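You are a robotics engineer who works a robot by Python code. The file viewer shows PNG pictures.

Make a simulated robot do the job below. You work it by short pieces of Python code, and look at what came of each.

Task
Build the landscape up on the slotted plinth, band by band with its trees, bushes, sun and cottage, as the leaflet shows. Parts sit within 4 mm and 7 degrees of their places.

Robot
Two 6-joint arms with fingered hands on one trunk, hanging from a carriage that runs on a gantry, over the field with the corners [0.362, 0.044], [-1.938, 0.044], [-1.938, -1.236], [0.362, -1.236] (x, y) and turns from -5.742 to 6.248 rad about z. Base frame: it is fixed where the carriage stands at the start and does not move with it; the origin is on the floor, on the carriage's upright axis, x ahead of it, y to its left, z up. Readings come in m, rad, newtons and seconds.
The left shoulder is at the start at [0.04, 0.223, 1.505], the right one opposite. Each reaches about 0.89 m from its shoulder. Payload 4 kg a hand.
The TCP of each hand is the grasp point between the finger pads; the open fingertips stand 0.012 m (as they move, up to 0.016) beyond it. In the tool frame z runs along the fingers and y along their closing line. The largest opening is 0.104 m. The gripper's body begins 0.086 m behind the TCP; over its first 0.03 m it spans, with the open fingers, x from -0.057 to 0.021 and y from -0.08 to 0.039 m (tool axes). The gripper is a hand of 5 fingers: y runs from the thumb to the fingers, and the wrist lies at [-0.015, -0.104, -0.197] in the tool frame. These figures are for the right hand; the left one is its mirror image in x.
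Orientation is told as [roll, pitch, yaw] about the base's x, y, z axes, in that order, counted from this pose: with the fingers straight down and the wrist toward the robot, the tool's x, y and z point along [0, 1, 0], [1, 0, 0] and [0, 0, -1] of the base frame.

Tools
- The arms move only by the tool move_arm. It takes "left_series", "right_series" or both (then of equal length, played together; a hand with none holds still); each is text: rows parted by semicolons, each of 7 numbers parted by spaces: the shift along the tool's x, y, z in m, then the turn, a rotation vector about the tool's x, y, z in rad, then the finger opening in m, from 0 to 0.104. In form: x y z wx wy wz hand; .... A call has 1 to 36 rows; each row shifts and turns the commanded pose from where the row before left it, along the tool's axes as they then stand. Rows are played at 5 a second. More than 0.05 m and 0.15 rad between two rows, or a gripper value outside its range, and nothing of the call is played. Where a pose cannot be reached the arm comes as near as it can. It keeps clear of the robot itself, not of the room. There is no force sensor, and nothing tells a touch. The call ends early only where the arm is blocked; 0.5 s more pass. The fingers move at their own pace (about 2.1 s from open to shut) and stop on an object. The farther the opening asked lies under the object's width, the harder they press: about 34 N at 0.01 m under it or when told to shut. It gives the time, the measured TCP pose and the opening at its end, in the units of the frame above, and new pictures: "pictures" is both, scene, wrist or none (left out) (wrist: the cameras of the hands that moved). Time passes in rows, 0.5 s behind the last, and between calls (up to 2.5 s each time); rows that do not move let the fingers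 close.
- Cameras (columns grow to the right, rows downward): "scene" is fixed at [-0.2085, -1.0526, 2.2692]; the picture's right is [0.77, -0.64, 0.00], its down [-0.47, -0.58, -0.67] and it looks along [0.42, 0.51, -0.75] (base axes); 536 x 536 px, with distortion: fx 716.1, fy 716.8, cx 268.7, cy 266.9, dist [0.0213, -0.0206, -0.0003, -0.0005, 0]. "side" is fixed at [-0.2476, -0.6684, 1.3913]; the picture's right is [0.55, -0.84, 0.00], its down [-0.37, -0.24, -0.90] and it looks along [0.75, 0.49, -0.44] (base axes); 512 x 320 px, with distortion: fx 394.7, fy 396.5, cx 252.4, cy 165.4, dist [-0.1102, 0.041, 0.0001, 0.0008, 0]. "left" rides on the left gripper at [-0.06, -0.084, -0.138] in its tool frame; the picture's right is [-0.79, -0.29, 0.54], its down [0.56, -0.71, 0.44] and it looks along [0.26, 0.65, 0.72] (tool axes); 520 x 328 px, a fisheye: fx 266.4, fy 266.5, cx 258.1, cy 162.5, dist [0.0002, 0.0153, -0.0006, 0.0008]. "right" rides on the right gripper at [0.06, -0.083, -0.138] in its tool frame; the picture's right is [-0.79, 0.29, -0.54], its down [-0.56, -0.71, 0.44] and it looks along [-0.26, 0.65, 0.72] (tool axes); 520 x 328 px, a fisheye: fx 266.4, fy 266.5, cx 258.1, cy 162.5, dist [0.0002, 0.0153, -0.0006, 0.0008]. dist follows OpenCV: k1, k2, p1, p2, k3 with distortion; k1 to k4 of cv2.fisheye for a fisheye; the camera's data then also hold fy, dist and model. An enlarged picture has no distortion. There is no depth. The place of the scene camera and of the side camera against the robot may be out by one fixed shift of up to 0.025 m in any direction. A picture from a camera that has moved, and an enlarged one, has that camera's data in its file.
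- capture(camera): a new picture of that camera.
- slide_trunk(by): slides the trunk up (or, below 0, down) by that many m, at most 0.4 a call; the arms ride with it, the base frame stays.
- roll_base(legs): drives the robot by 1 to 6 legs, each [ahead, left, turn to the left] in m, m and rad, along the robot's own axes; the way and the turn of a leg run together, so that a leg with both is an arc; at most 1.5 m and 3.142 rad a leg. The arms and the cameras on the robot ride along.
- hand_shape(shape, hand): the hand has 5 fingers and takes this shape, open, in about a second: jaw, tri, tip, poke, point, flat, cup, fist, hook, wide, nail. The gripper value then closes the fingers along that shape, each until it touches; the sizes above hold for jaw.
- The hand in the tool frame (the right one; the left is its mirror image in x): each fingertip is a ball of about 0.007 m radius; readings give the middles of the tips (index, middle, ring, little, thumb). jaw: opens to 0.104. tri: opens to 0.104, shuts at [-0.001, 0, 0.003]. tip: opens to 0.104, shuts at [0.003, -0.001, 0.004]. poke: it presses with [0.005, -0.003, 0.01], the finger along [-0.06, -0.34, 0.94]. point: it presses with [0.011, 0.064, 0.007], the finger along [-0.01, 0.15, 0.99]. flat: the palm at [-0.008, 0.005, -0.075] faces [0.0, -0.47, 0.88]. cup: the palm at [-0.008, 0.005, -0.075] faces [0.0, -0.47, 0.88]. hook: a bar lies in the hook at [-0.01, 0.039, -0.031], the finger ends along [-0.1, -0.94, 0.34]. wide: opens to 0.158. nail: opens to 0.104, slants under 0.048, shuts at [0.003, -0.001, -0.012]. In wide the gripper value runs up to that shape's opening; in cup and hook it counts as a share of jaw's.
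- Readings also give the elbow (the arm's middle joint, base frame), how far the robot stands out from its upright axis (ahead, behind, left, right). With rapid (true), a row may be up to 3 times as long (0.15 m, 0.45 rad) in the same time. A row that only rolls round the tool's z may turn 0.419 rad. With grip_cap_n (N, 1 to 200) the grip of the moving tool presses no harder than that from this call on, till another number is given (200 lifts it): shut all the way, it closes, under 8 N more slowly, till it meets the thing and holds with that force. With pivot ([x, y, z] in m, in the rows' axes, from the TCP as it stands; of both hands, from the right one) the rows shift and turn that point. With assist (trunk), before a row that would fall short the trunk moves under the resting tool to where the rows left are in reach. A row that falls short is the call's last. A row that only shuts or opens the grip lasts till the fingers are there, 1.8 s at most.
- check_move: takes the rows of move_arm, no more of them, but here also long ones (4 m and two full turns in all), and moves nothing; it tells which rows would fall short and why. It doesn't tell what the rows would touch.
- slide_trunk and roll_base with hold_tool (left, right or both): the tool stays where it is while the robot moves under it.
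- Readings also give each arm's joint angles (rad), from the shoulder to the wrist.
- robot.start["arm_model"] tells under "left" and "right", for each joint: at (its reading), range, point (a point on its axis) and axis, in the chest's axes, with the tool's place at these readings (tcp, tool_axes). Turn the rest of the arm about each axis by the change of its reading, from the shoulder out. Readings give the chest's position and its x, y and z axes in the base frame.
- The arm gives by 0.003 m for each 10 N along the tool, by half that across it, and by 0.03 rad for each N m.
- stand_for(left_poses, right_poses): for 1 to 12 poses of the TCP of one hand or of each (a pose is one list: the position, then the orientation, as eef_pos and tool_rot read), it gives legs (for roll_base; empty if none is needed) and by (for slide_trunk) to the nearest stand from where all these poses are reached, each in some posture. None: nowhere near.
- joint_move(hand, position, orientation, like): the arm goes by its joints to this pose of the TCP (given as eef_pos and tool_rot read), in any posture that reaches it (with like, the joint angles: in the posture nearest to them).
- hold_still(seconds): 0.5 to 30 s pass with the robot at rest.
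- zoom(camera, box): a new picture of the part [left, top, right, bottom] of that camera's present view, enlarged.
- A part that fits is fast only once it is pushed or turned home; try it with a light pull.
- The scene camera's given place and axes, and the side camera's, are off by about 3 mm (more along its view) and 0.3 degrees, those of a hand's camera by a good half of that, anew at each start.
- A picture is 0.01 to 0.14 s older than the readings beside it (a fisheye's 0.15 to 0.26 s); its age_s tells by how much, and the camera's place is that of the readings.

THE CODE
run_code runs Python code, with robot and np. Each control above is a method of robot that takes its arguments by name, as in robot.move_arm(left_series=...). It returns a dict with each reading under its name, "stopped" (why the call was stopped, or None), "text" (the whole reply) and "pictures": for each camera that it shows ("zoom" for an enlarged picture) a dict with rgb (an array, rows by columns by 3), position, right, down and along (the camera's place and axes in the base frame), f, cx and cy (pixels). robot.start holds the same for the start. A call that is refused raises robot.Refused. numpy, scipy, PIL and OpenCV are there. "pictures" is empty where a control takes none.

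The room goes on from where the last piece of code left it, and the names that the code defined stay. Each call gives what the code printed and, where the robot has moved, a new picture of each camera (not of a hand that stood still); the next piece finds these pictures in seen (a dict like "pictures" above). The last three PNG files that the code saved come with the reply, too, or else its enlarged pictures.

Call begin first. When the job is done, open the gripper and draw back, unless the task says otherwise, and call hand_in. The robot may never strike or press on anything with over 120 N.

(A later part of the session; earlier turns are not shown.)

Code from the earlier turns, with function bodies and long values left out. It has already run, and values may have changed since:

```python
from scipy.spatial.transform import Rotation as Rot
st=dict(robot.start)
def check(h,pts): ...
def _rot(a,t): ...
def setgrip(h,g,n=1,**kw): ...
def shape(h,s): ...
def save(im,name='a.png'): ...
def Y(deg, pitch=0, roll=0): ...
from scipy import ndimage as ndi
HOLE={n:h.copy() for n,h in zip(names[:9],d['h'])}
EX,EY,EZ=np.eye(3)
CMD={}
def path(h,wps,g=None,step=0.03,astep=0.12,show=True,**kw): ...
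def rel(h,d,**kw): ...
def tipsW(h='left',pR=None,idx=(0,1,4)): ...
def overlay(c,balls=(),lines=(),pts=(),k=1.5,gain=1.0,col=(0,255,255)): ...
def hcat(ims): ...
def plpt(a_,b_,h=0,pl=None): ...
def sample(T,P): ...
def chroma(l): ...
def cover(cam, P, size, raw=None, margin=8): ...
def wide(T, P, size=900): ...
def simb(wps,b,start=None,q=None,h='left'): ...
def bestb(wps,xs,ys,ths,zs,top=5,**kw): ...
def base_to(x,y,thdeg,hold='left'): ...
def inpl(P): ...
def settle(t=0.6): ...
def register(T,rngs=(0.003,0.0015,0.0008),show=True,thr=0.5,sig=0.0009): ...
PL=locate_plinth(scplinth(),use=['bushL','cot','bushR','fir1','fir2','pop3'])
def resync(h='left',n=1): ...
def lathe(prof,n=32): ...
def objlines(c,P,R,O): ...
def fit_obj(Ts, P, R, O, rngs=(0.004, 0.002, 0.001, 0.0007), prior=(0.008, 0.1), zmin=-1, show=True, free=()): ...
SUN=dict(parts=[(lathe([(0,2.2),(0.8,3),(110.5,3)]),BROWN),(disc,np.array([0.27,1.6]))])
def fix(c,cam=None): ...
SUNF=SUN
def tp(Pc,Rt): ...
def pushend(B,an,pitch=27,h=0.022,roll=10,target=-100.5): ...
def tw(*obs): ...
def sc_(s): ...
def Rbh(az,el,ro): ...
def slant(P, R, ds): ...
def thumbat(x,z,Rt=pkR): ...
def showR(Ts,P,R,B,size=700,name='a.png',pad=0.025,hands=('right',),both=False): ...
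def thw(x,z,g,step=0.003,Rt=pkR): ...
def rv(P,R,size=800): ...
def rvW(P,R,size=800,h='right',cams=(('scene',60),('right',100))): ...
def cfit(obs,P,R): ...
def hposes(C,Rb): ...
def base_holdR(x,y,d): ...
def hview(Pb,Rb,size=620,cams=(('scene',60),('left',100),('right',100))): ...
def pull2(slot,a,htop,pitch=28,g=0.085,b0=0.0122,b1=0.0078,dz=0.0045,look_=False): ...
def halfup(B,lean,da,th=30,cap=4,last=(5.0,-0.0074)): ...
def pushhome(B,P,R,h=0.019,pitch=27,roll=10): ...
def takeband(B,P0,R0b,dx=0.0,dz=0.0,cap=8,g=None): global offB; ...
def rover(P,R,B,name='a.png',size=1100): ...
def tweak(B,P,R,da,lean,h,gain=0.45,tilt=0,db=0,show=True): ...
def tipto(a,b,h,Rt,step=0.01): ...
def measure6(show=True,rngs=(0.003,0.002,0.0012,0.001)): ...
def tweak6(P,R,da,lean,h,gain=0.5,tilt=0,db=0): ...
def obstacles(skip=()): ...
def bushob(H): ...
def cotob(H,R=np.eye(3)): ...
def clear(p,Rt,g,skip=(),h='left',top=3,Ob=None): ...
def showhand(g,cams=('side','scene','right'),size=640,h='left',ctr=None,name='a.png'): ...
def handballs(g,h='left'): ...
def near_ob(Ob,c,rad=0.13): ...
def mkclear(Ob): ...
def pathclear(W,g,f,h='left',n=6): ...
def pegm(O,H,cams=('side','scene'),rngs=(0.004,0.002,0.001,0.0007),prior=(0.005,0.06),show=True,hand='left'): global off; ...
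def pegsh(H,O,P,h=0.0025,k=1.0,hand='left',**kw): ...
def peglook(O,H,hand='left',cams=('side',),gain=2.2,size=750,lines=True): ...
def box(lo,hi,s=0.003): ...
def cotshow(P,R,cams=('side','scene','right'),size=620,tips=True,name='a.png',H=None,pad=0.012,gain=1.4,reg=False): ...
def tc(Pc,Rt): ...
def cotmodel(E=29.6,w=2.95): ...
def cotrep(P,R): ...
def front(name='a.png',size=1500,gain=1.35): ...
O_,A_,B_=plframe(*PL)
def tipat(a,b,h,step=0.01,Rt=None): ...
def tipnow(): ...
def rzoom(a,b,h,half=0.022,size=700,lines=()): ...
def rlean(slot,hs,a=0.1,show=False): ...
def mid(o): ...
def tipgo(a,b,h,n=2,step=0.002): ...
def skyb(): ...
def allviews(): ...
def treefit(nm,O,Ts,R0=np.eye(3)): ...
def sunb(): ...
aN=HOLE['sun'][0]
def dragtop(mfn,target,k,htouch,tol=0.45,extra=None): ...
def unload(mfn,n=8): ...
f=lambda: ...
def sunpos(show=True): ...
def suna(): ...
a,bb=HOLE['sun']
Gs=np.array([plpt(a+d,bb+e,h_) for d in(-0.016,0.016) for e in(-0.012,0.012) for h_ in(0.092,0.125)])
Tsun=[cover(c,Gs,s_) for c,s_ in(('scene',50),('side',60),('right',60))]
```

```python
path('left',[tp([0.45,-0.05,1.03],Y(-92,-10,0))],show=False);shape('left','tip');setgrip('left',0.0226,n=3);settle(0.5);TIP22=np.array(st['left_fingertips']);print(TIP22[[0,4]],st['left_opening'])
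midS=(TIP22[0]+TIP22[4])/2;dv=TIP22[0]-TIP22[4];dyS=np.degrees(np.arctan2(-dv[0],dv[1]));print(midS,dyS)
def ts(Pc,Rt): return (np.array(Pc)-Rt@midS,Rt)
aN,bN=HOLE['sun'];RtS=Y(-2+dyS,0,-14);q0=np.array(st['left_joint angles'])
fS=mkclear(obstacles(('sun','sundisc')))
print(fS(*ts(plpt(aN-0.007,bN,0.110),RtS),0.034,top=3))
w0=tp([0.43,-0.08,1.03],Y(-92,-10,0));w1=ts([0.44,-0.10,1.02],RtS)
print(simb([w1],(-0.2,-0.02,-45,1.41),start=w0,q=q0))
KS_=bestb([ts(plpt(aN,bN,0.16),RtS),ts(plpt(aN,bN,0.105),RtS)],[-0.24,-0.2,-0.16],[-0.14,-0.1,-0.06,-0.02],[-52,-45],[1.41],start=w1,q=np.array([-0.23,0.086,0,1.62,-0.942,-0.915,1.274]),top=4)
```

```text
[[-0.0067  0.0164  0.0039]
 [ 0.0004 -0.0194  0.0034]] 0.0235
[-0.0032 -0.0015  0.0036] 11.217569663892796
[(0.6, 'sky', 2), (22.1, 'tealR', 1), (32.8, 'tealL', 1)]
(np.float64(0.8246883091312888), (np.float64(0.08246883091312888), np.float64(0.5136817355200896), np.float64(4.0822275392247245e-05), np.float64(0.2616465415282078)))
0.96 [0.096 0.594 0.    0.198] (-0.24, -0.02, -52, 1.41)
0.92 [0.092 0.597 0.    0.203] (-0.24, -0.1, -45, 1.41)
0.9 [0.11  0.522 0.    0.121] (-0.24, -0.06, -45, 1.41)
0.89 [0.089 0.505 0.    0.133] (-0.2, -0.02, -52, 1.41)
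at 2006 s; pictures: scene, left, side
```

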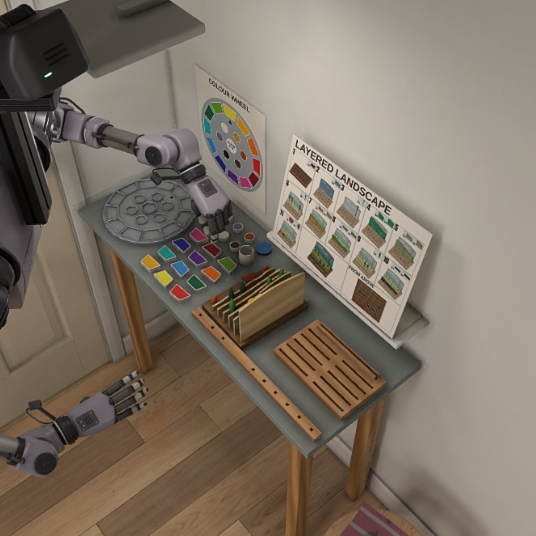

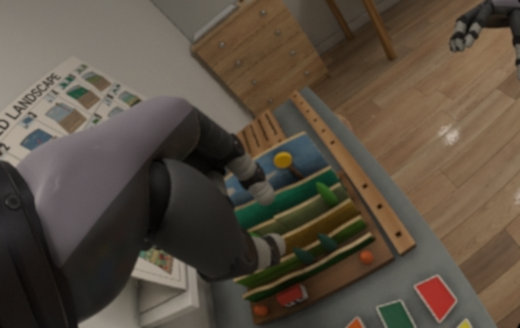

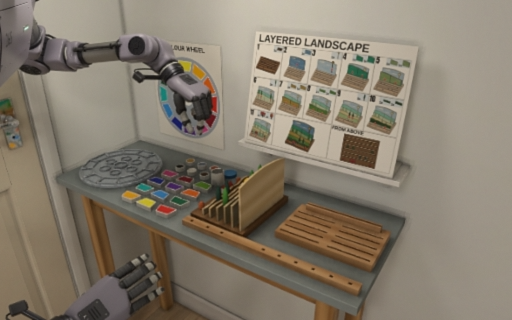

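```python
base_to(-0.2,-0.02,-45,hold='left');resync()
path('left',[w0,w1],g=0.033,astep=0.1,show=False);base_to(-0.24,-0.05,-49,hold='left');resync()
c=fix(dict(robot.capture(camera='right')['pictures']['right'],cam='right'));print(np.round(c['position'],3))
d=np.array([-0.10,-0.172,0.92])-c['position'];pr,Rr=CMD['right'];print(d,check('right',[(pr+d,Rr)]))
rel('right',d,show=False)
RtS=Y(-2+dyS,0,-14)
W=[ts(plpt(aN-0.007,bN-0.03,0.15),RtS),ts(plpt(aN-0.007,bN-0.018,0.111),RtS)];print(check('left',W),pathclear(W,0.033,fS))
path('left',[(W[0][0],RtS,None,0.015),(W[1][0],RtS,None,0.006)],show=False);settle(0.5)
def tips2(): return [np.round(inpl(t)-[aN*1000,bN*1000,0],1) for t in tipsW('left',idx=(0,4))]
def sunviews(size=760):
    Gs=np.array([plpt(aN+d,bN+e,h_) for d in(-0.03,0.03) for e in(-0.025,0.014) for h_ in(0.085,0.128)])
    G2=np.array([plpt(a_,b_,0) for a_ in(0.0,0.11) for b_ in(-0.06,0.085)]);TL,_=register(cover('left',np.vstack([Gs,G2]),110),show=False)
    Gr=np.array([plpt(aN,bN+e,h_) for e in(-0.028,0.02) for h_ in(0.082,0.135)]);TR=cover('right',Gr,60)
    P=plpt(aN,bN,-0.0135);R=np.c_[B_,-A_,EZ]
    ims=[]
    for T,G_ in((TL,Gs),(TR,Gr)):
        W=wide(T,G_,size);ims.append(overlay(W,lines=objlines(W,P,R,SUN),balls=[(t,0.007) for t in tipsW('left',idx=(0,4))],k=1,gain=1.3))
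    save(hcat(ims));return TL,TR
print(tips2(),sunb());TL,TR=sunviews()
```

```text
base [ -0.198  -0.02  -45.032   1.409] left [0.4473, -0.0478, 1.0317] [0.0, -0.18, -1.603]
base [ -0.24   -0.051 -48.75    1.41 ] left [0.442, -0.0933, 1.0241] [-0.241, 0.004, 0.166]
[-0.3   -0.128  0.919]
[ 0.2005 -0.0441  0.0008] right hand would fall short: row 1 (row 1: the arm would meet the robot's body; short by 0.1 m and 0.0 rad; the last pose is in reach with the trunk moved by 0.1 m; with assist the robot looks for a place from which the rows are in reach)
right fingertips at the last pose, as now bent (base frame): [[0.081, -0.269, 0.913], [0.078, -0.286, 0.9], [0.072, -0.303, 0.888], [0.05, -0.321, 0.879], [0.021, -0.205, 0.833]]
!! ["right hand out of reach, approached as far as the arm can: row 4 (row 4: the arm would meet the robot's body; short by 0.011 m and 0.0 rad)", "right joints allow a turn about the tool's z of: [0.0, -2.094]", 'trunk travel left (down, up): [-0.663, 0.137]']
Traceback (most recent call last):
  File "code35", line 28, in rel
    def rel(h,d,**kw): return goto(h,CMD[h][0]+np.array(d),**kw)
                              ~~~~^^^^^^^^^^^^^^^^^^^^^^^^^^^^^^
  File "code35", line 27, in goto
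    def goto(h,p1,R1=None,g=None,**kw): return path(h,[(p1,R1)],g=g,**kw)
                                               ~~~~^^^^^^^^^^^^^^^^^^^^^^
  File "code35", line 21, in path
    r=play(h,rows,**kw)
  File "code35", line 14, in play
    print('!!',[l for l in r['text'].split('\n') if ':' not in l[:28] or 'reach' in l or 'block' in l]);sync(h);raise RuntimeError('move ended early')
                                                                                                                ^^^^^^^^^^^^^^^^^^^^^^^^^^^^^^^^^^^^^^
RuntimeError: move ended early
at 2018 s; pictures: scene, right, left, side
```

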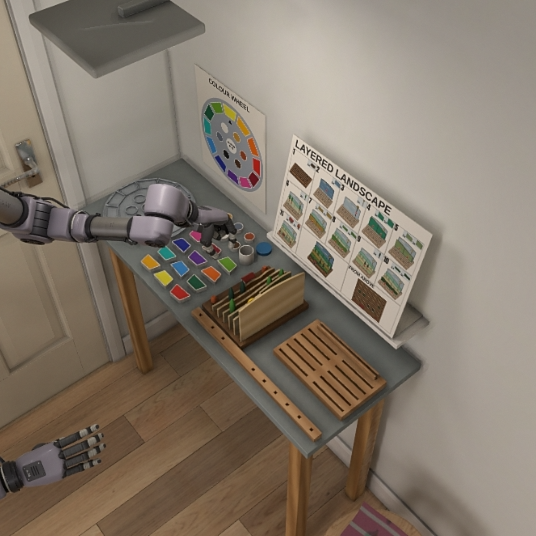

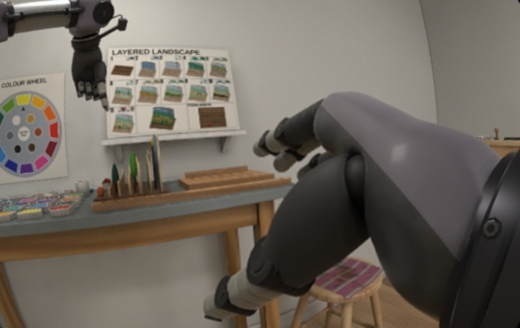

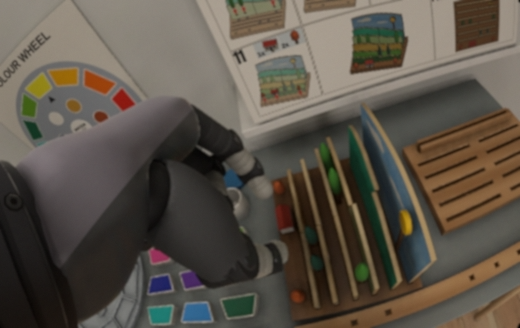

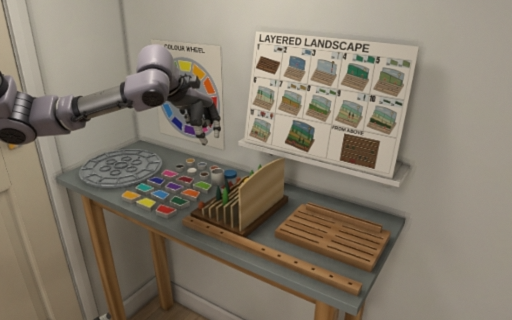

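```python
resync();rel('right',[-0.012,-0.025,0],show=False)
c=fix(dict(robot.capture(camera='right')['pictures']['right'],cam='right'));print(np.round(inpl(c['position'])))
RtS=Y(-2+dyS,0,-14)
W=[ts(plpt(aN-0.007,bN-0.03,0.15),RtS),ts(plpt(aN-0.007,bN-0.018,0.111),RtS)];print(check('left',W),pathclear(W,0.033,fS))
path('left',[(W[0][0],RtS,None,0.015),(W[1][0],RtS,None,0.006)],show=False);settle(0.5)
def tips2(): return [np.round(inpl(t)-[aN*1000,bN*1000,0],1) for t in tipsW('left',idx=(0,4))]
def sunviews(size=760):
    Gs=np.array([plpt(aN+d,bN+e,h_) for d in(-0.03,0.03) for e in(-0.025,0.014) for h_ in(0.085,0.128)])
    G2=np.array([plpt(a_,b_,0) for a_ in(0.0,0.11) for b_ in(-0.06,0.085)]);TL,_=register(cover('left',np.vstack([Gs,G2]),110),show=False)
    Gr=np.array([plpt(aN,bN+e,h_) for e in(-0.028,0.02) for h_ in(0.082,0.135)]);TR=cover('right',Gr,60)
    P=plpt(aN,bN,-0.0135);R=np.c_[B_,-A_,EZ]
    ims=[]
    for T,G_ in((TL,Gs),(TR,Gr)):
        W=wide(T,G_,size);ims.append(overlay(W,lines=objlines(W,P,R,SUN),balls=[(t,0.007) for t in tipsW('left',idx=(0,4))],k=1,gain=1.3))
    save(hcat(ims));return TL,TR
print(tips2(),sunb());TL,TR=sunviews()
```

```text
[706.  53. 101.]
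every row is in reach
left fingertips at the last pose, as now bent (base frame): [[0.465, -0.184, 0.933], [0.435, -0.159, 0.978], [0.429, -0.142, 0.982], [0.423, -0.126, 0.984], [0.418, -0.184, 0.932]] [(38.6, 'sky', 2), (18.7, 'sky', 2)]
[array([-31.4, -18.7, 112.2]), array([ 16.2, -16.6, 111.5])] (0.7, 5.1)
at 2022 s; pictures: scene, right, left, side, a.png
```

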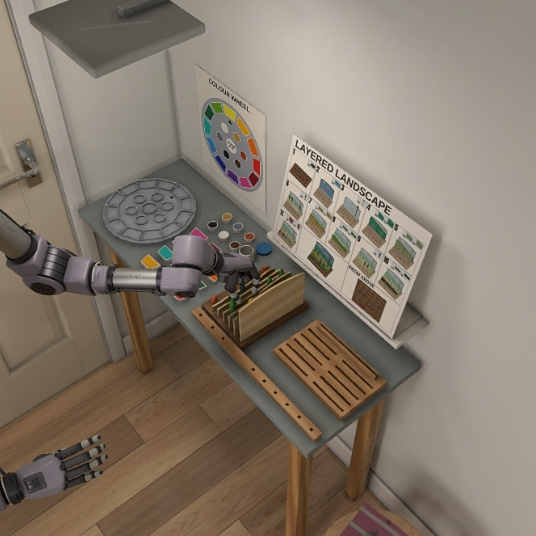

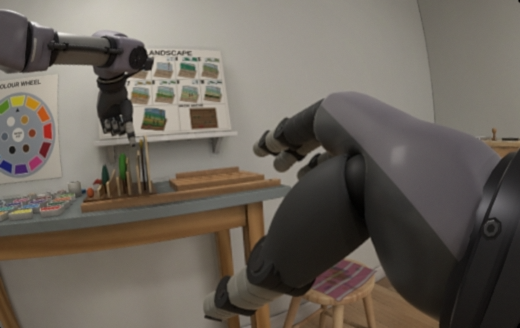

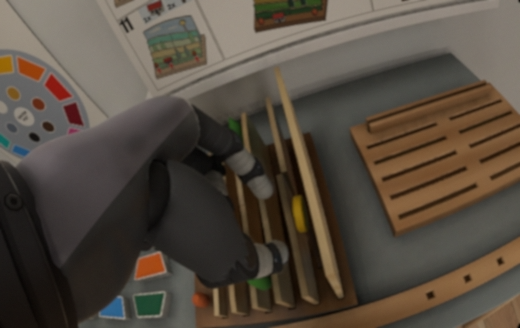

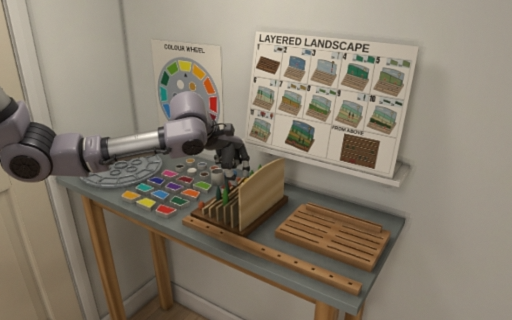

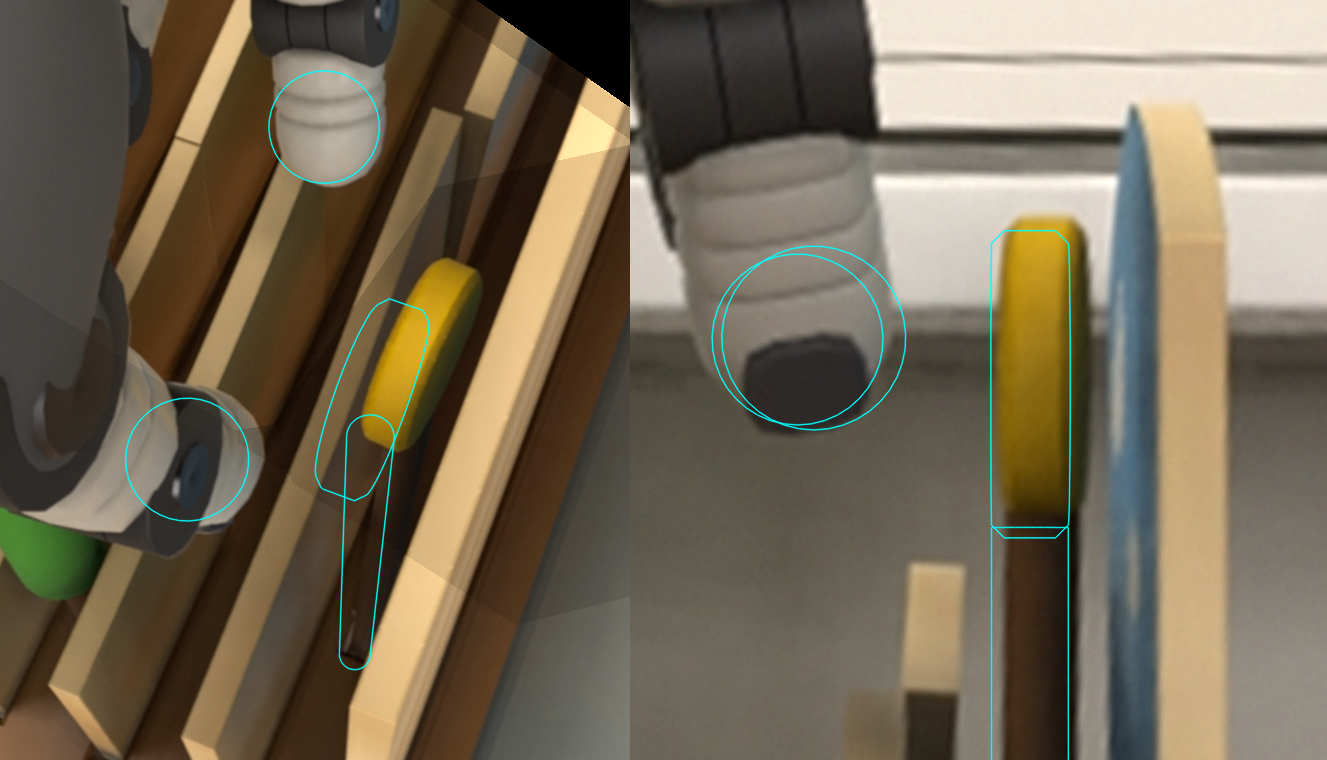

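```python
def twist(deg,d=(0,0,0),step=0.0015):
    p,Rt=CMD['left'];c=p+Rt@midS;Rn=_rot(EZ,np.radians(deg))@Rt;dd=(A_*d[0]+B_*d[1]+np.array(EZ)*d[2])/1000
    path('left',[(c+dd-Rn@midS,Rn,None,step)],astep=0.015,show=False);settle(0.5)
twist(-2,(0,11,-2),step=0.002);print(tips2())
t=tips2();twist(0,(-7.5-(t[0][0]+t[1][0])/2,(-1.2-(t[0][1]+t[1][1])/2)*0.8,(109.8-(t[0][2]+t[1][2])/2)*0.7),step=0.001);print(tips2(),sunb(),skyb());TL,TR=sunviews()
```

```text
[array([-31.9,  -9.4, 110.3]), array([ 15.8,  -8.8, 109.5])]
[array([-29.7,  -2.6, 109. ]), array([ 17.9,  -2. , 108.2])] (0.8, 5.2) -0.1
at 2026 s; pictures: scene, left, side, a.png
```

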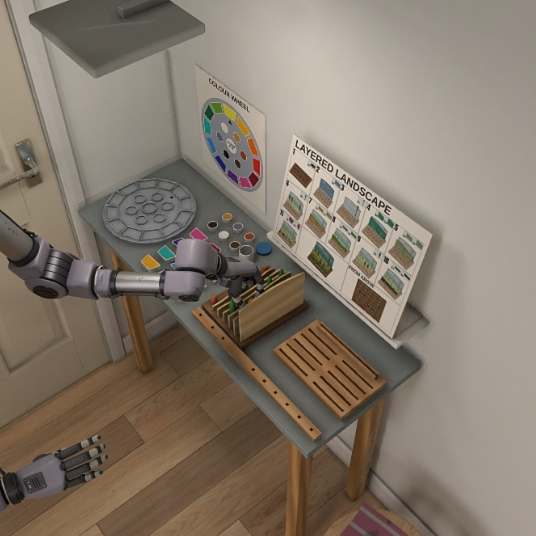

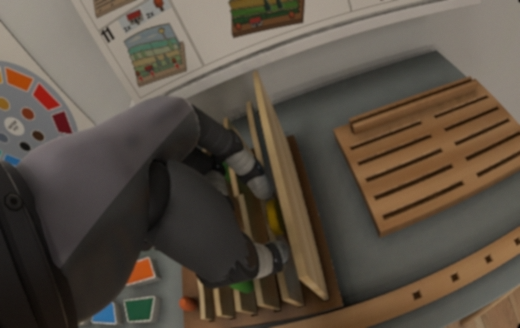

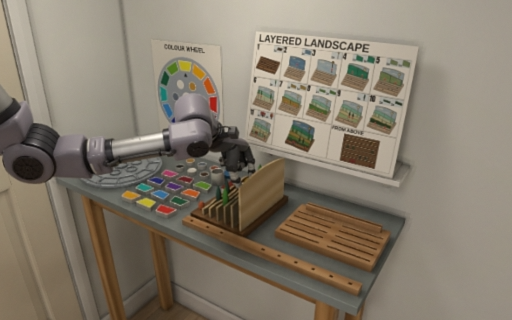

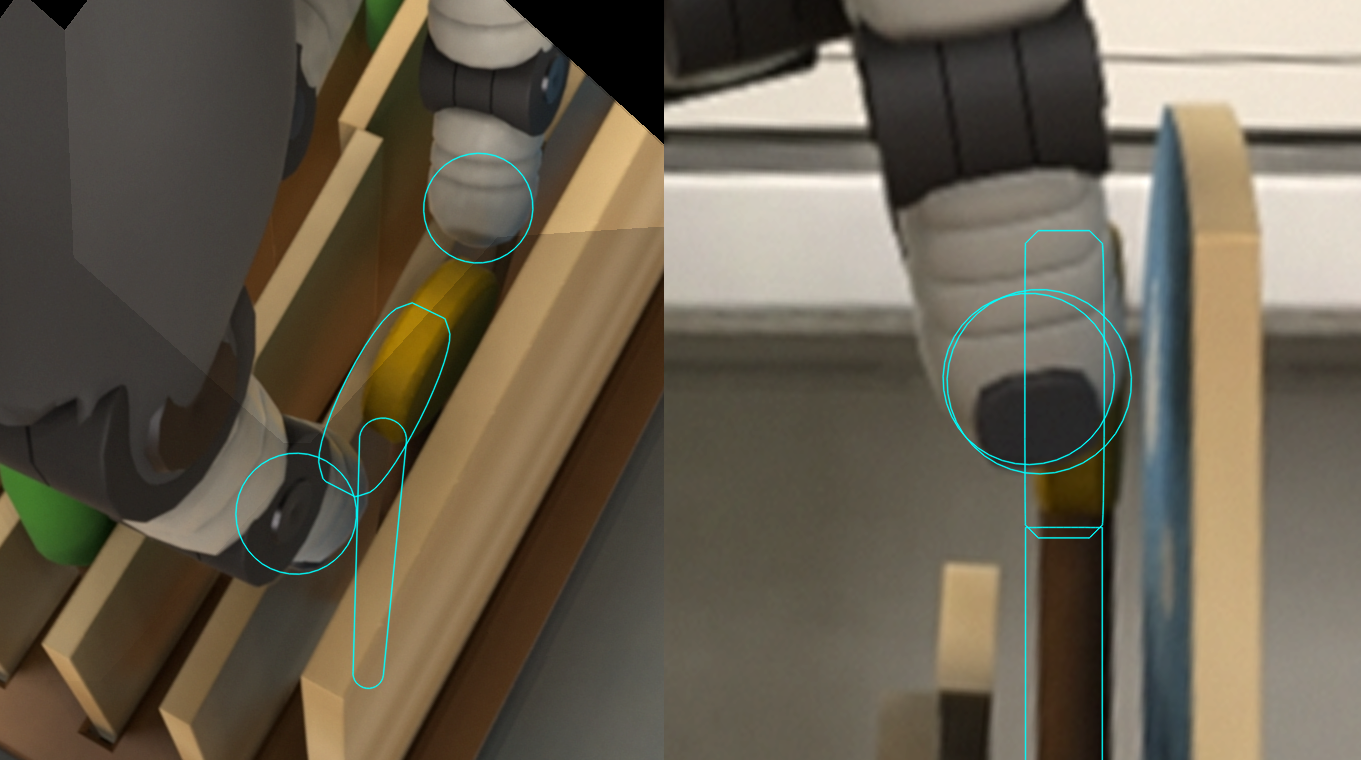

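```python
twist(0,(-0.8,1.8,0.8),step=0.0006);print(tips2())
setgrip('left',0.0,grip_cap_n=2);settle(1.0);print(st['left_opening'],tips2(),sunb(),skyb());TL,TR=sunviews()
```

```text
[array([-31.7,  -0.9, 110.7]), array([ 16. ,  -0.3, 109.9])]
0.0 [array([-11.3,   1.7, 110.8]), array([ -0.8,  -2.5, 109.7])] (7.4, 4.7) 5.8
at 2030 s; pictures: scene, left, side, a.png
```

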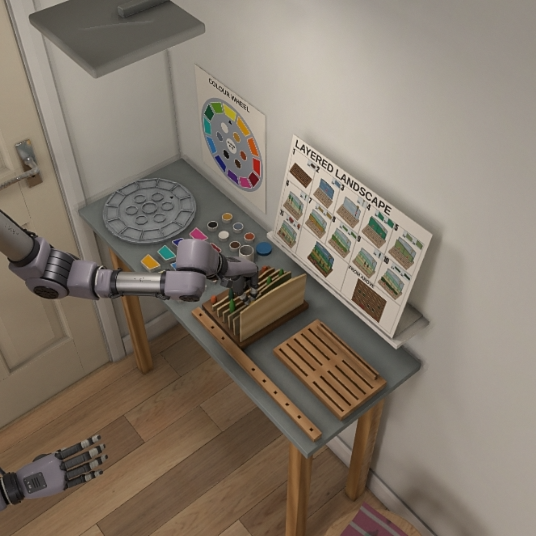

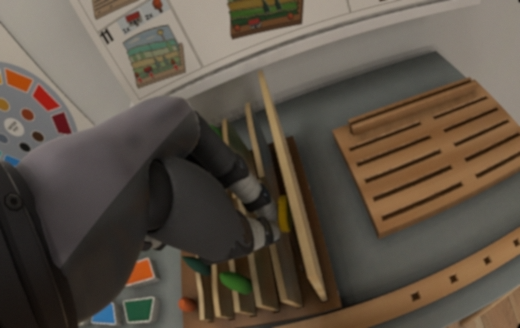

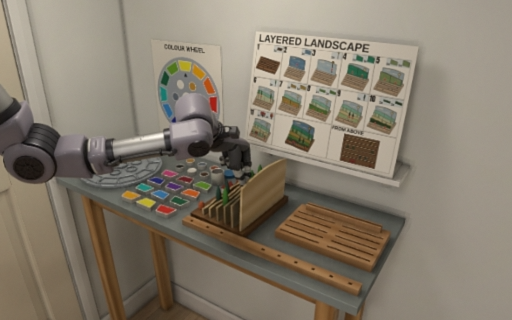

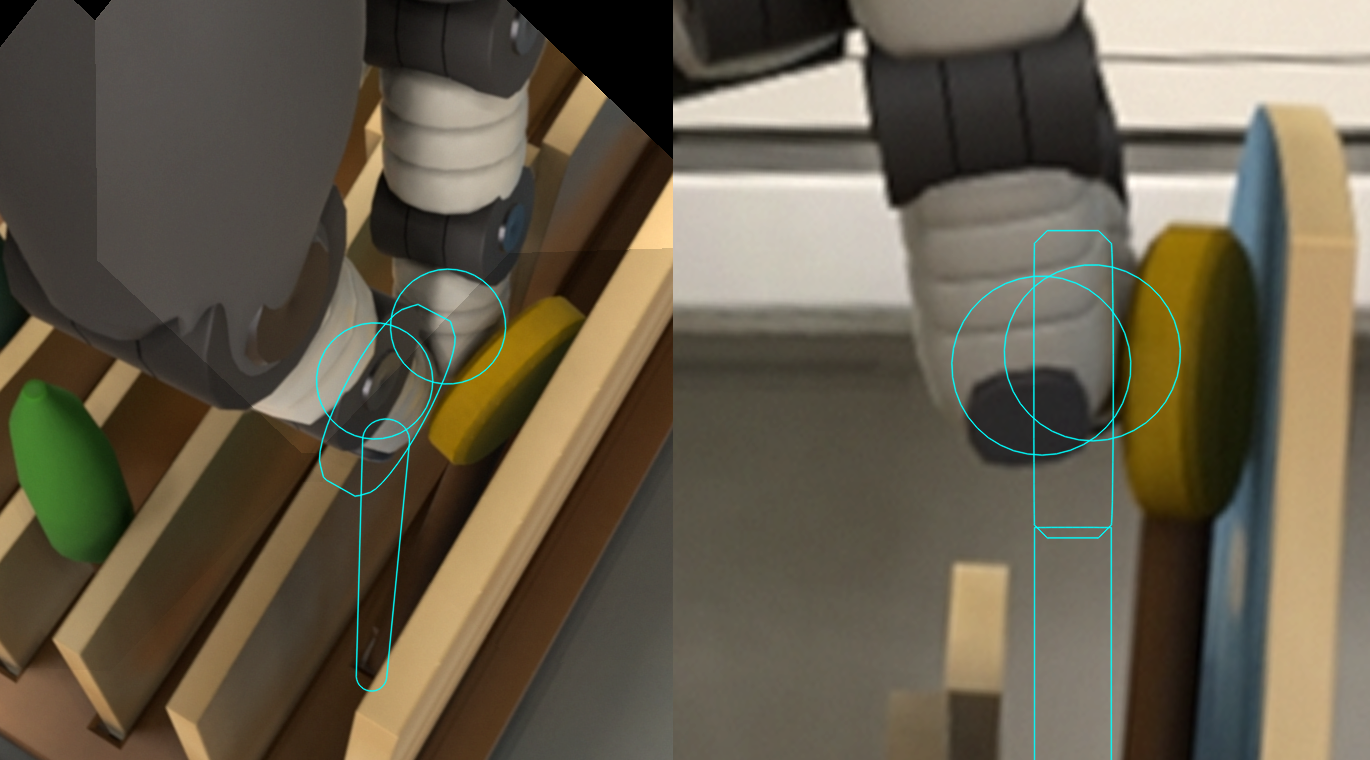

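```python
twist(0,(0,-10,0),step=0.001);twist(0,(0,-12,22),step=0.004);setgrip('left',0.005,n=3,grip_cap_n=3);settle(0.5)
TIP5=np.array(st['left_fingertips']);print(TIP5[[0,4]],tips2())
def sunmodel(rd=11.3,t=5.8,c=0.9,hc=121.3):
    ang=np.linspace(0,2*np.pi,40,endpoint=False)
    disc=np.array([(x,r*np.cos(q),hc+r*np.sin(q)) for x,r in((-t/2,rd-c),(-t/2+c,rd),(t/2-c,rd),(t/2,rd-c)) for q in ang])/1000
    return dict(parts=[(lathe([(0,2.75),(hc-rd+0.5,2.75)]),SUN['parts'][0][1]),(disc,SUN['parts'][1][1])])
SN=sunmodel();print([c for _,c in SUN['parts']]);HS=plpt(aN,bN);RS0=np.c_[B_,-A_,EZ]
def sunR(da,db,yaw):
    ax=np.array(EZ)+A_*da/121.3+B_*db/121.3;ax/=np.linalg.norm(ax);rv=np.cross(EZ,ax);return Rot.from_rotvec(rv).as_matrix()@_rot(EZ,np.radians(yaw))@RS0
def sunfit(guess,show=True,rngs=(0.003,0.0015,0.0008),size=700,cams=('left','right')):
    R=sunR(*guess);P=HS-[0,0,0.012];Gs=np.array([plpt(aN+d,bN+e,h_) for d in(-0.026,0.026) for e in(-0.018,0.018) for h_ in(0.075,0.128)]);Ts=[]
    G2=np.array([plpt(a_,b_,0) for a_ in(0.0,0.11) for b_ in(-0.06,0.085)])
    for c in cams:
        if c=='left': Ts.append(register(cover('left',np.vstack([Gs,G2]),110),show=False)[0])
        else: Ts.append(cover(c,Gs,dict(right=60,scene=50,side=60)[c]))
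    P,R=fit_obj(Ts,P,R,SN,rngs=rngs,prior=(0.0003,0.15),zmin=PL[2]+0.075,show=False)
    c=P+R[:,2]*0.1213-HS;x=R[:,0];r=(round(c@A_*1000,1),round(c@B_*1000,1),round(float(np.degrees(np.arctan2(np.cross(B_,x)[2],B_@x))),1))
    print('sun da,db,yaw',r,'h',round(c[2]*1000,1),[len(q) for q in SN['last']])
    if show: save(hcat([overlay(W,lines=objlines(W,P,R,SN),balls=[(t,0.007) for t in tipsW('left',idx=(0,4))],k=1,gain=1.5) for W in[wide(T,Gs,size) for T in Ts]]))
    return r
sg=sunfit((-6,8.5,-13),rngs=(0.004,0.002,0.001),cams=('left','right','scene'),size=620)
```

```text
[[-0.0064  0.0091  0.0042]
 [-0.0002 -0.0106  0.0025]] [array([-17.5, -20.9, 132.2]), array([  3. , -24. , 132.2])]
[array([0.42, 0.38]), array([0.27, 1.6 ])]
sun da,db,yaw (np.float64(-9.7), np.float64(9.3), -13.3) h 108.6 [18, 36, 12]
at 2036 s; pictures: scene, left, side, a.png
```

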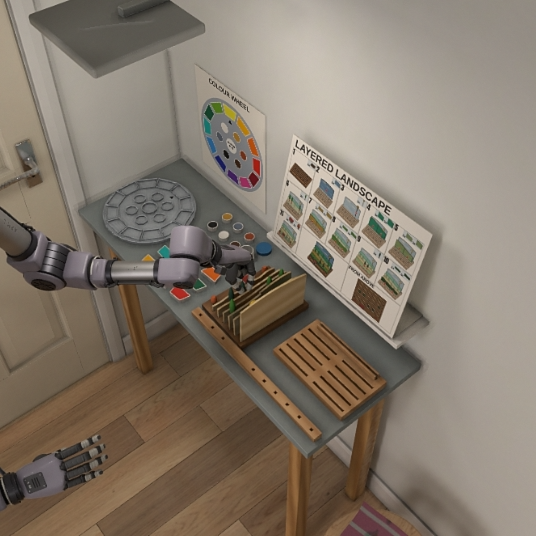

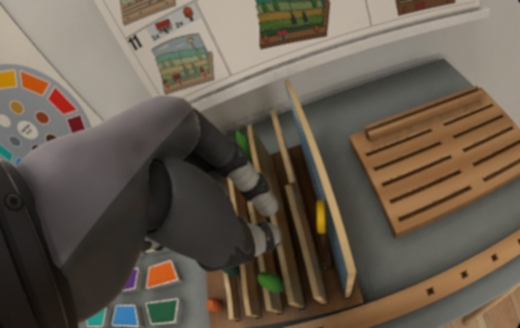

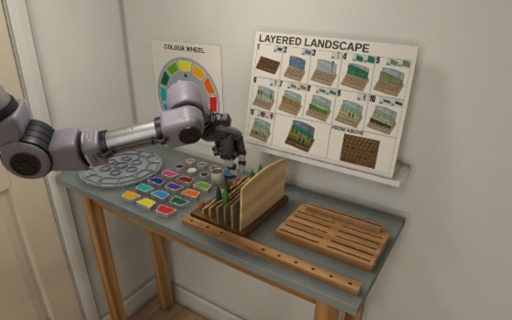

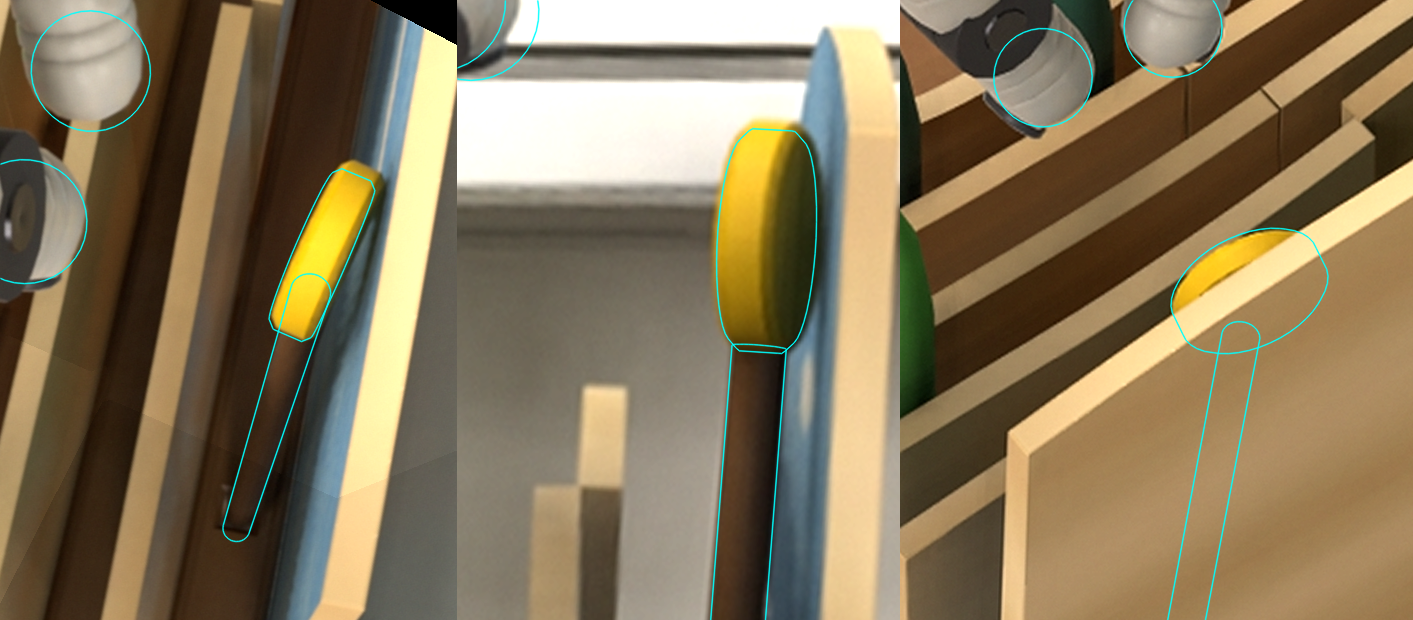

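```python
SN=sunmodel(11.9,6.0,0.9,121.5);midS=(TIP5[0]+TIP5[4])/2
def saddle():
    t=tips2();m=(t[0]+t[1])/2;d=t[0]-t[1];return np.round(m,1),round(float(-np.degrees(np.arctan2(d[1],-d[0]))),1)
print(saddle())
m,y_=saddle();twist(-5-y_,(-9.7-m[0],3-m[1],134-m[2]),step=0.004);m,y_=saddle();print(m,y_)
twist(0,(-9.7-m[0],8.0-m[1],129.5-m[2]),step=0.0015);print(saddle(),tips2());sg=sunfit(sg,size=800)
```

```text
(array([ -7.2, -22.4, 132.2]), -8.6)
[-11.2   1.2 134.8] -5.5
(array([ -8.4,   9.1, 129.6]), -5.5) [array([-18.7,  10.1, 129.5]), array([  1.9,   8.1, 129.7])]
sun da,db,yaw (np.float64(-5.4), np.float64(8.8), -8.2) h 108.8 [5, 36]
at 2041 s; pictures: scene, left, side, a.png
```

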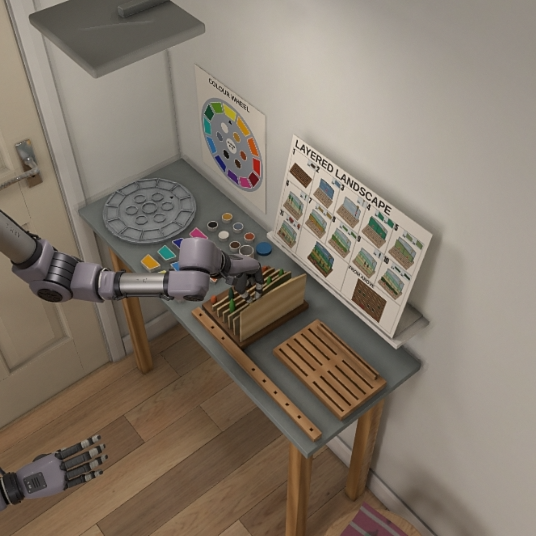

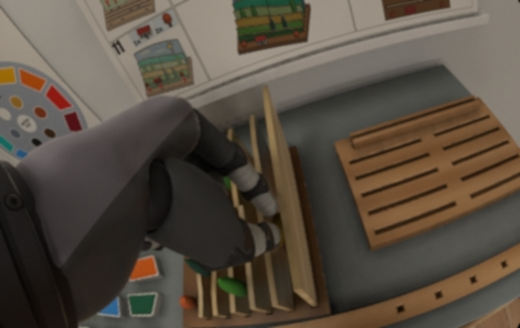

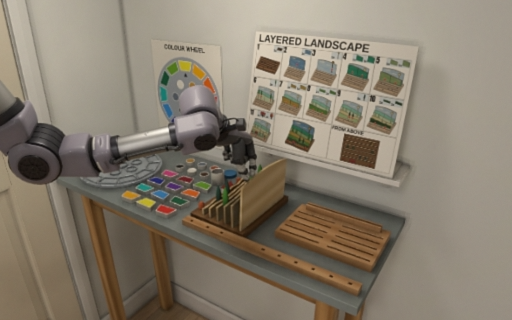

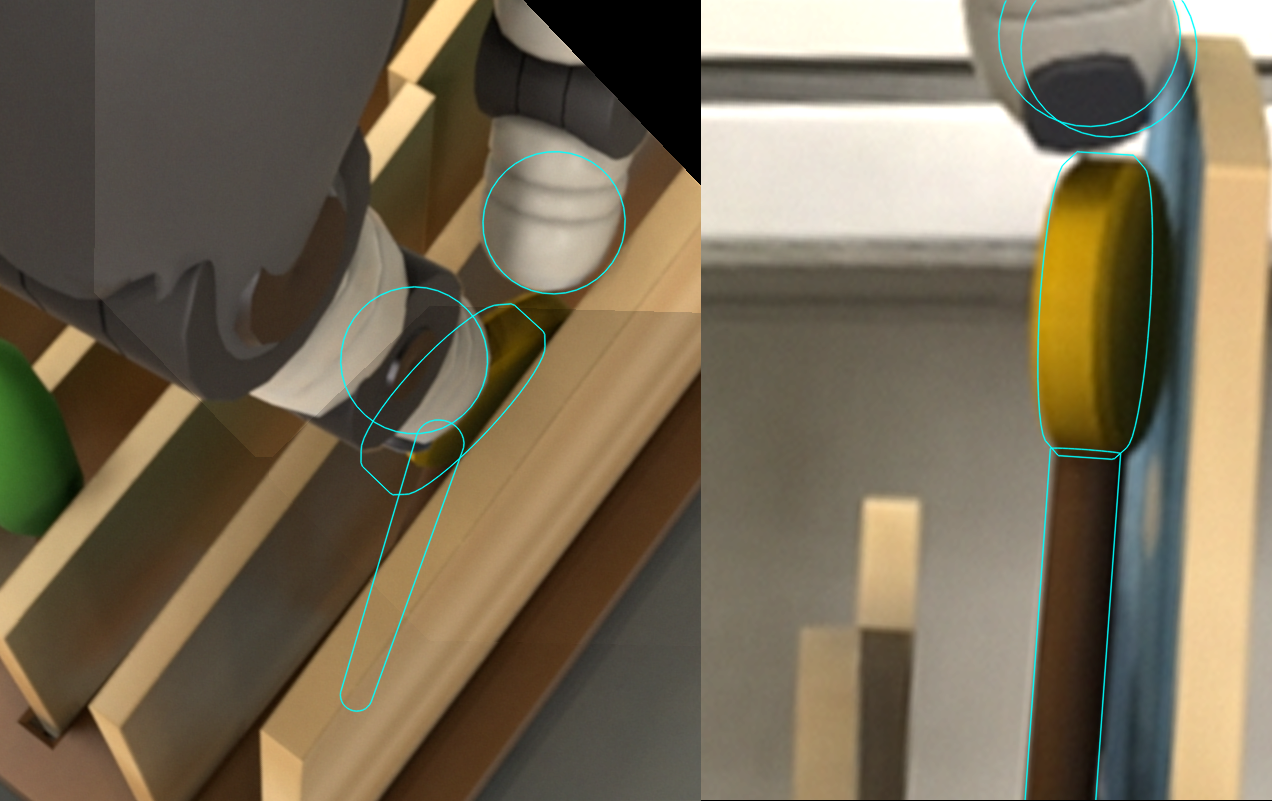

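```python
def sunright(show=False):
    # stem place and disc outline across the right camera's view, mm
    G=np.array([plpt(aN,bN+d,h_) for d in(-0.02,0.022) for h_ in(0.082,0.135)]);T=cover('right',G,60);bs=np.arange(-0.018,0.0201,0.0001);out=[]
    for hh in((0.088,0.090,0.092),(0.107,0.109,0.111)):
        X=np.array([[plpt(aN,bN+d,h_) for d in bs] for h_ in hh]);C=np.nanmean(sample(T,X),0);ch=chroma(C)
        m=(ch[:,1]>0.5) if hh[0]>0.1 else ((ch[:,0]>0.1)&(C.mean(1)<np.log(70)))
        lab,n=ndi.label(m)
        if n==0: out.append((np.nan,np.nan));continue
        k=np.where(lab==1+np.argmax(ndi.sum(m,lab,range(1,n+1))))[0];out.append((round(float(bs[k[0]]+bs[k[-1]])*500,1),round(float(bs[k[-1]]-bs[k[0]])*1000,1)))
    globals()['SUNR']=overlay(wide(T,G,760),lines=[],k=1,gain=1.8)
    return out
print(sunright())
twist(0,(-0.8,-0.7,-5.2),step=0.001);print(saddle(),sunright());im0=SUNR
twist(0,(3,-3,0),step=0.0007);print(saddle(),sunright());save(hcat([im0,SUNR]))
```

```text
[(7.3, 5.0), (8.8, 10.6)]
(array([-10.6,   8.7, 122. ]), -6.3) [(7.3, 5.1), (8.8, 10.7)]
(array([ -7.2,   5.6, 123.6]), -6.3) [(5.4, 5.5), (6.3, 10.6)]
at 2045 s; pictures: scene, left, side, a.png
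```

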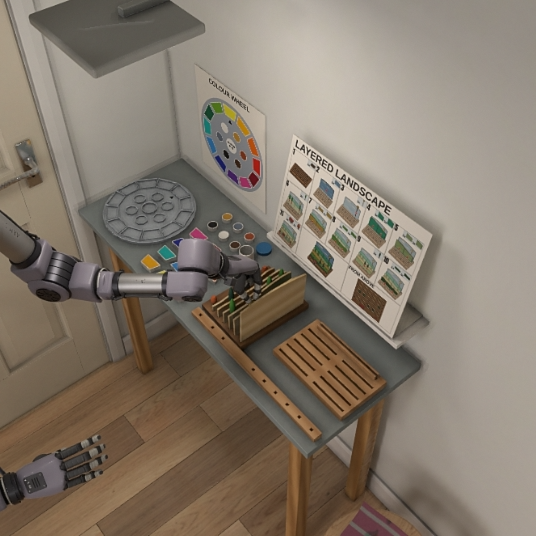

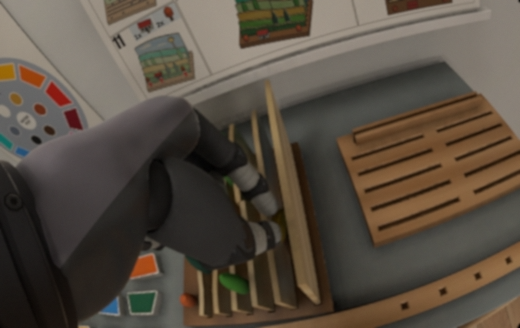

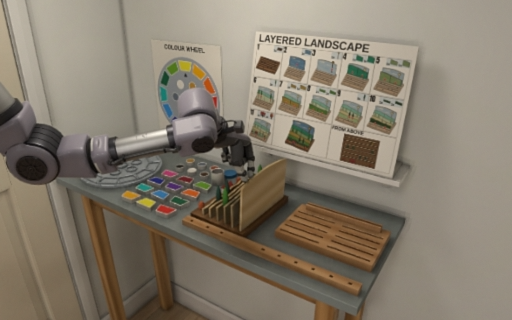

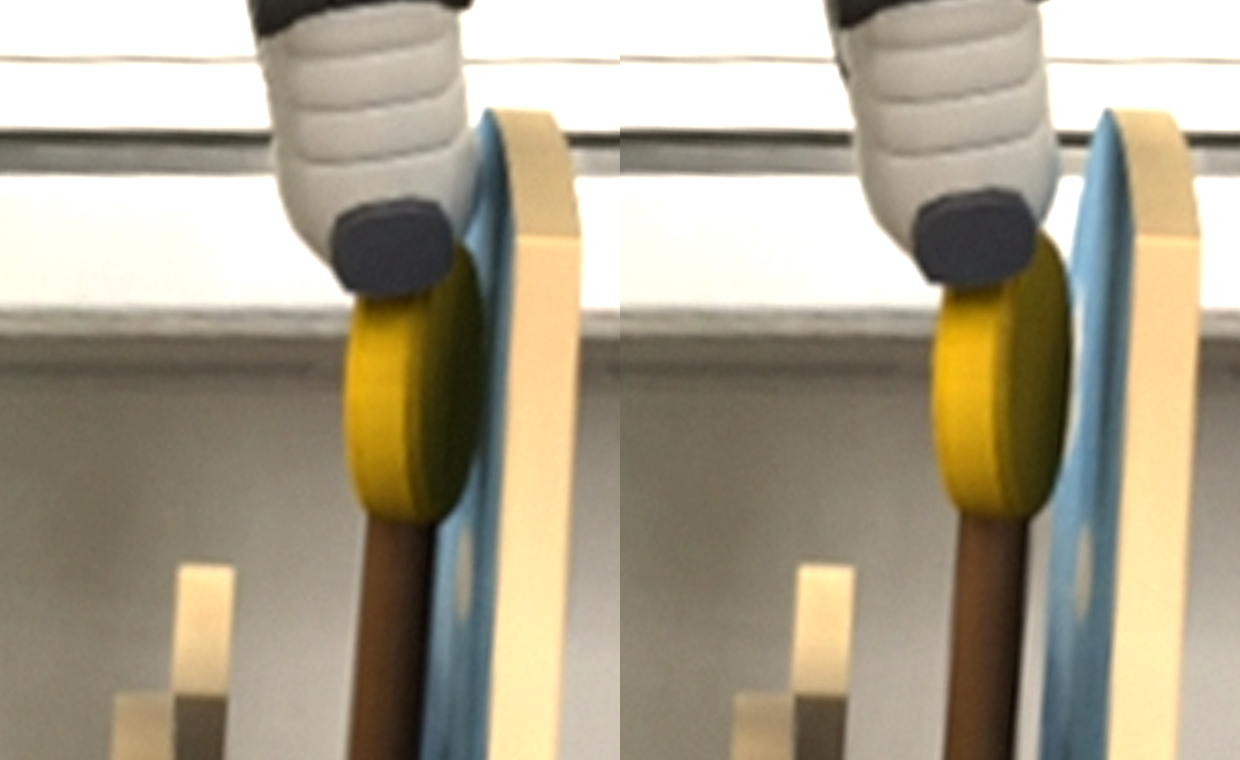

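```python
twist(6,(3.5,-3.3,0),step=0.0007);print(saddle(),sunright());im0=SUNR
twist(6,(3.3,-3.3,0),step=0.0007);print(saddle(),sunright());save(hcat([im0,SUNR]))
```

```text
(array([ -4.4,   2.8, 124. ]), -0.0) [(7.3, 5.1), (8.8, 10.7)]
(array([ -1.7,  -0.3, 122.6]), 5.8) [(7.3, 5.1), (8.8, 10.7)]
at 2050 s; pictures: scene, left, side, a.png
```

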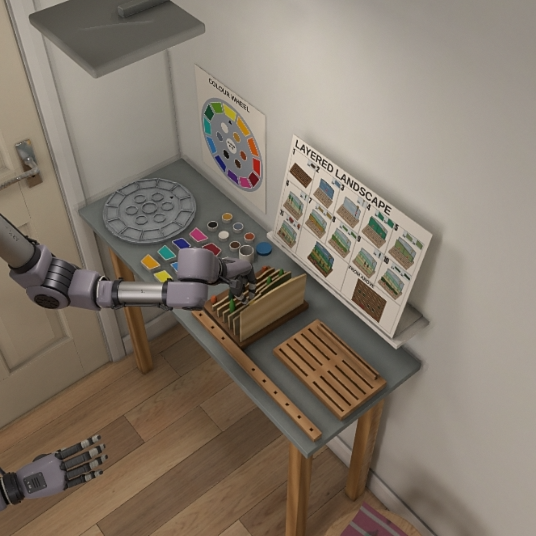

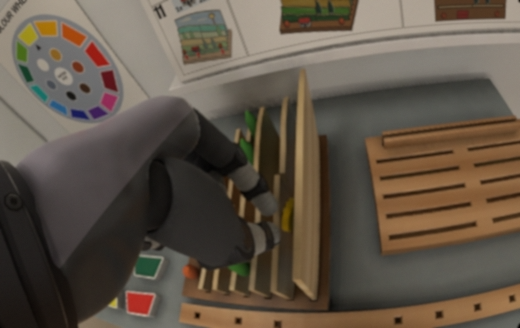

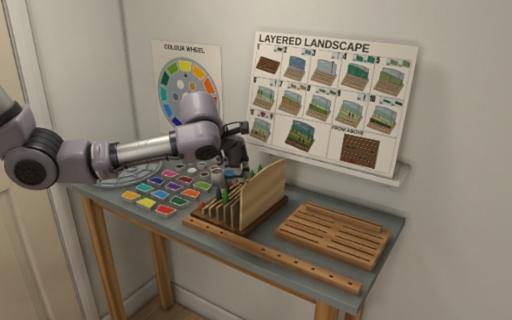

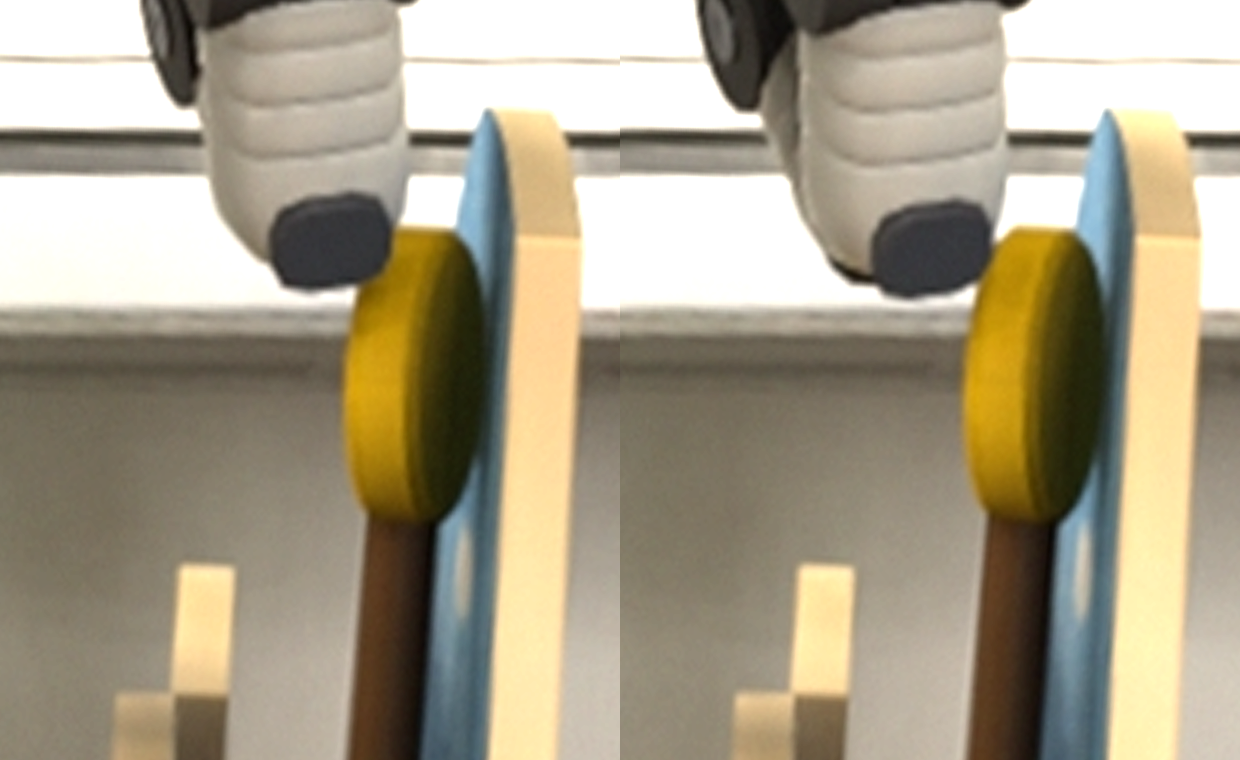

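```python
twist(0,(0,-1,7),step=0.002);m,y_=saddle();twist(-8-y_,(-9.7-m[0],8.6-m[1],130-m[2]),step=0.002);m,y_=saddle();print(m,y_,sunright())
twist(0,(-9.9-m[0],8.8-m[1],121.3-m[2]),step=0.001);m,y_=saddle();print(m,y_,sunright());im0=SUNR
def sstep(dyaw,da,db,hz=121.8):
    m,y_=saddle();twist(dyaw,(da,db,float(np.clip((hz-m[2])*0.6,-1,0.5))),step=0.0007);m,y_=saddle();r=sunright();print(m,y_,r);return m,y_,r
m,y_,r=sstep(0,2.5,-2.5)
if r[0][0]<6.5: m,y_,r=sstep(3,2.0,-2.0)
save(hcat([im0,SUNR]))
```

```text
[ -9.2   9.2 130.2] -7.8 [(7.3, 5.0), (8.7, 10.7)]
[-10.7   8.9 121.8] -7.7 [(8.1, 5.0), (9.6, 10.6)]
[ -8.4   5.3 121.2] -7.7 [(7.7, 5.1), (9.4, 10.6)]
at 2060 s; pictures: scene, left, side, a.png
```

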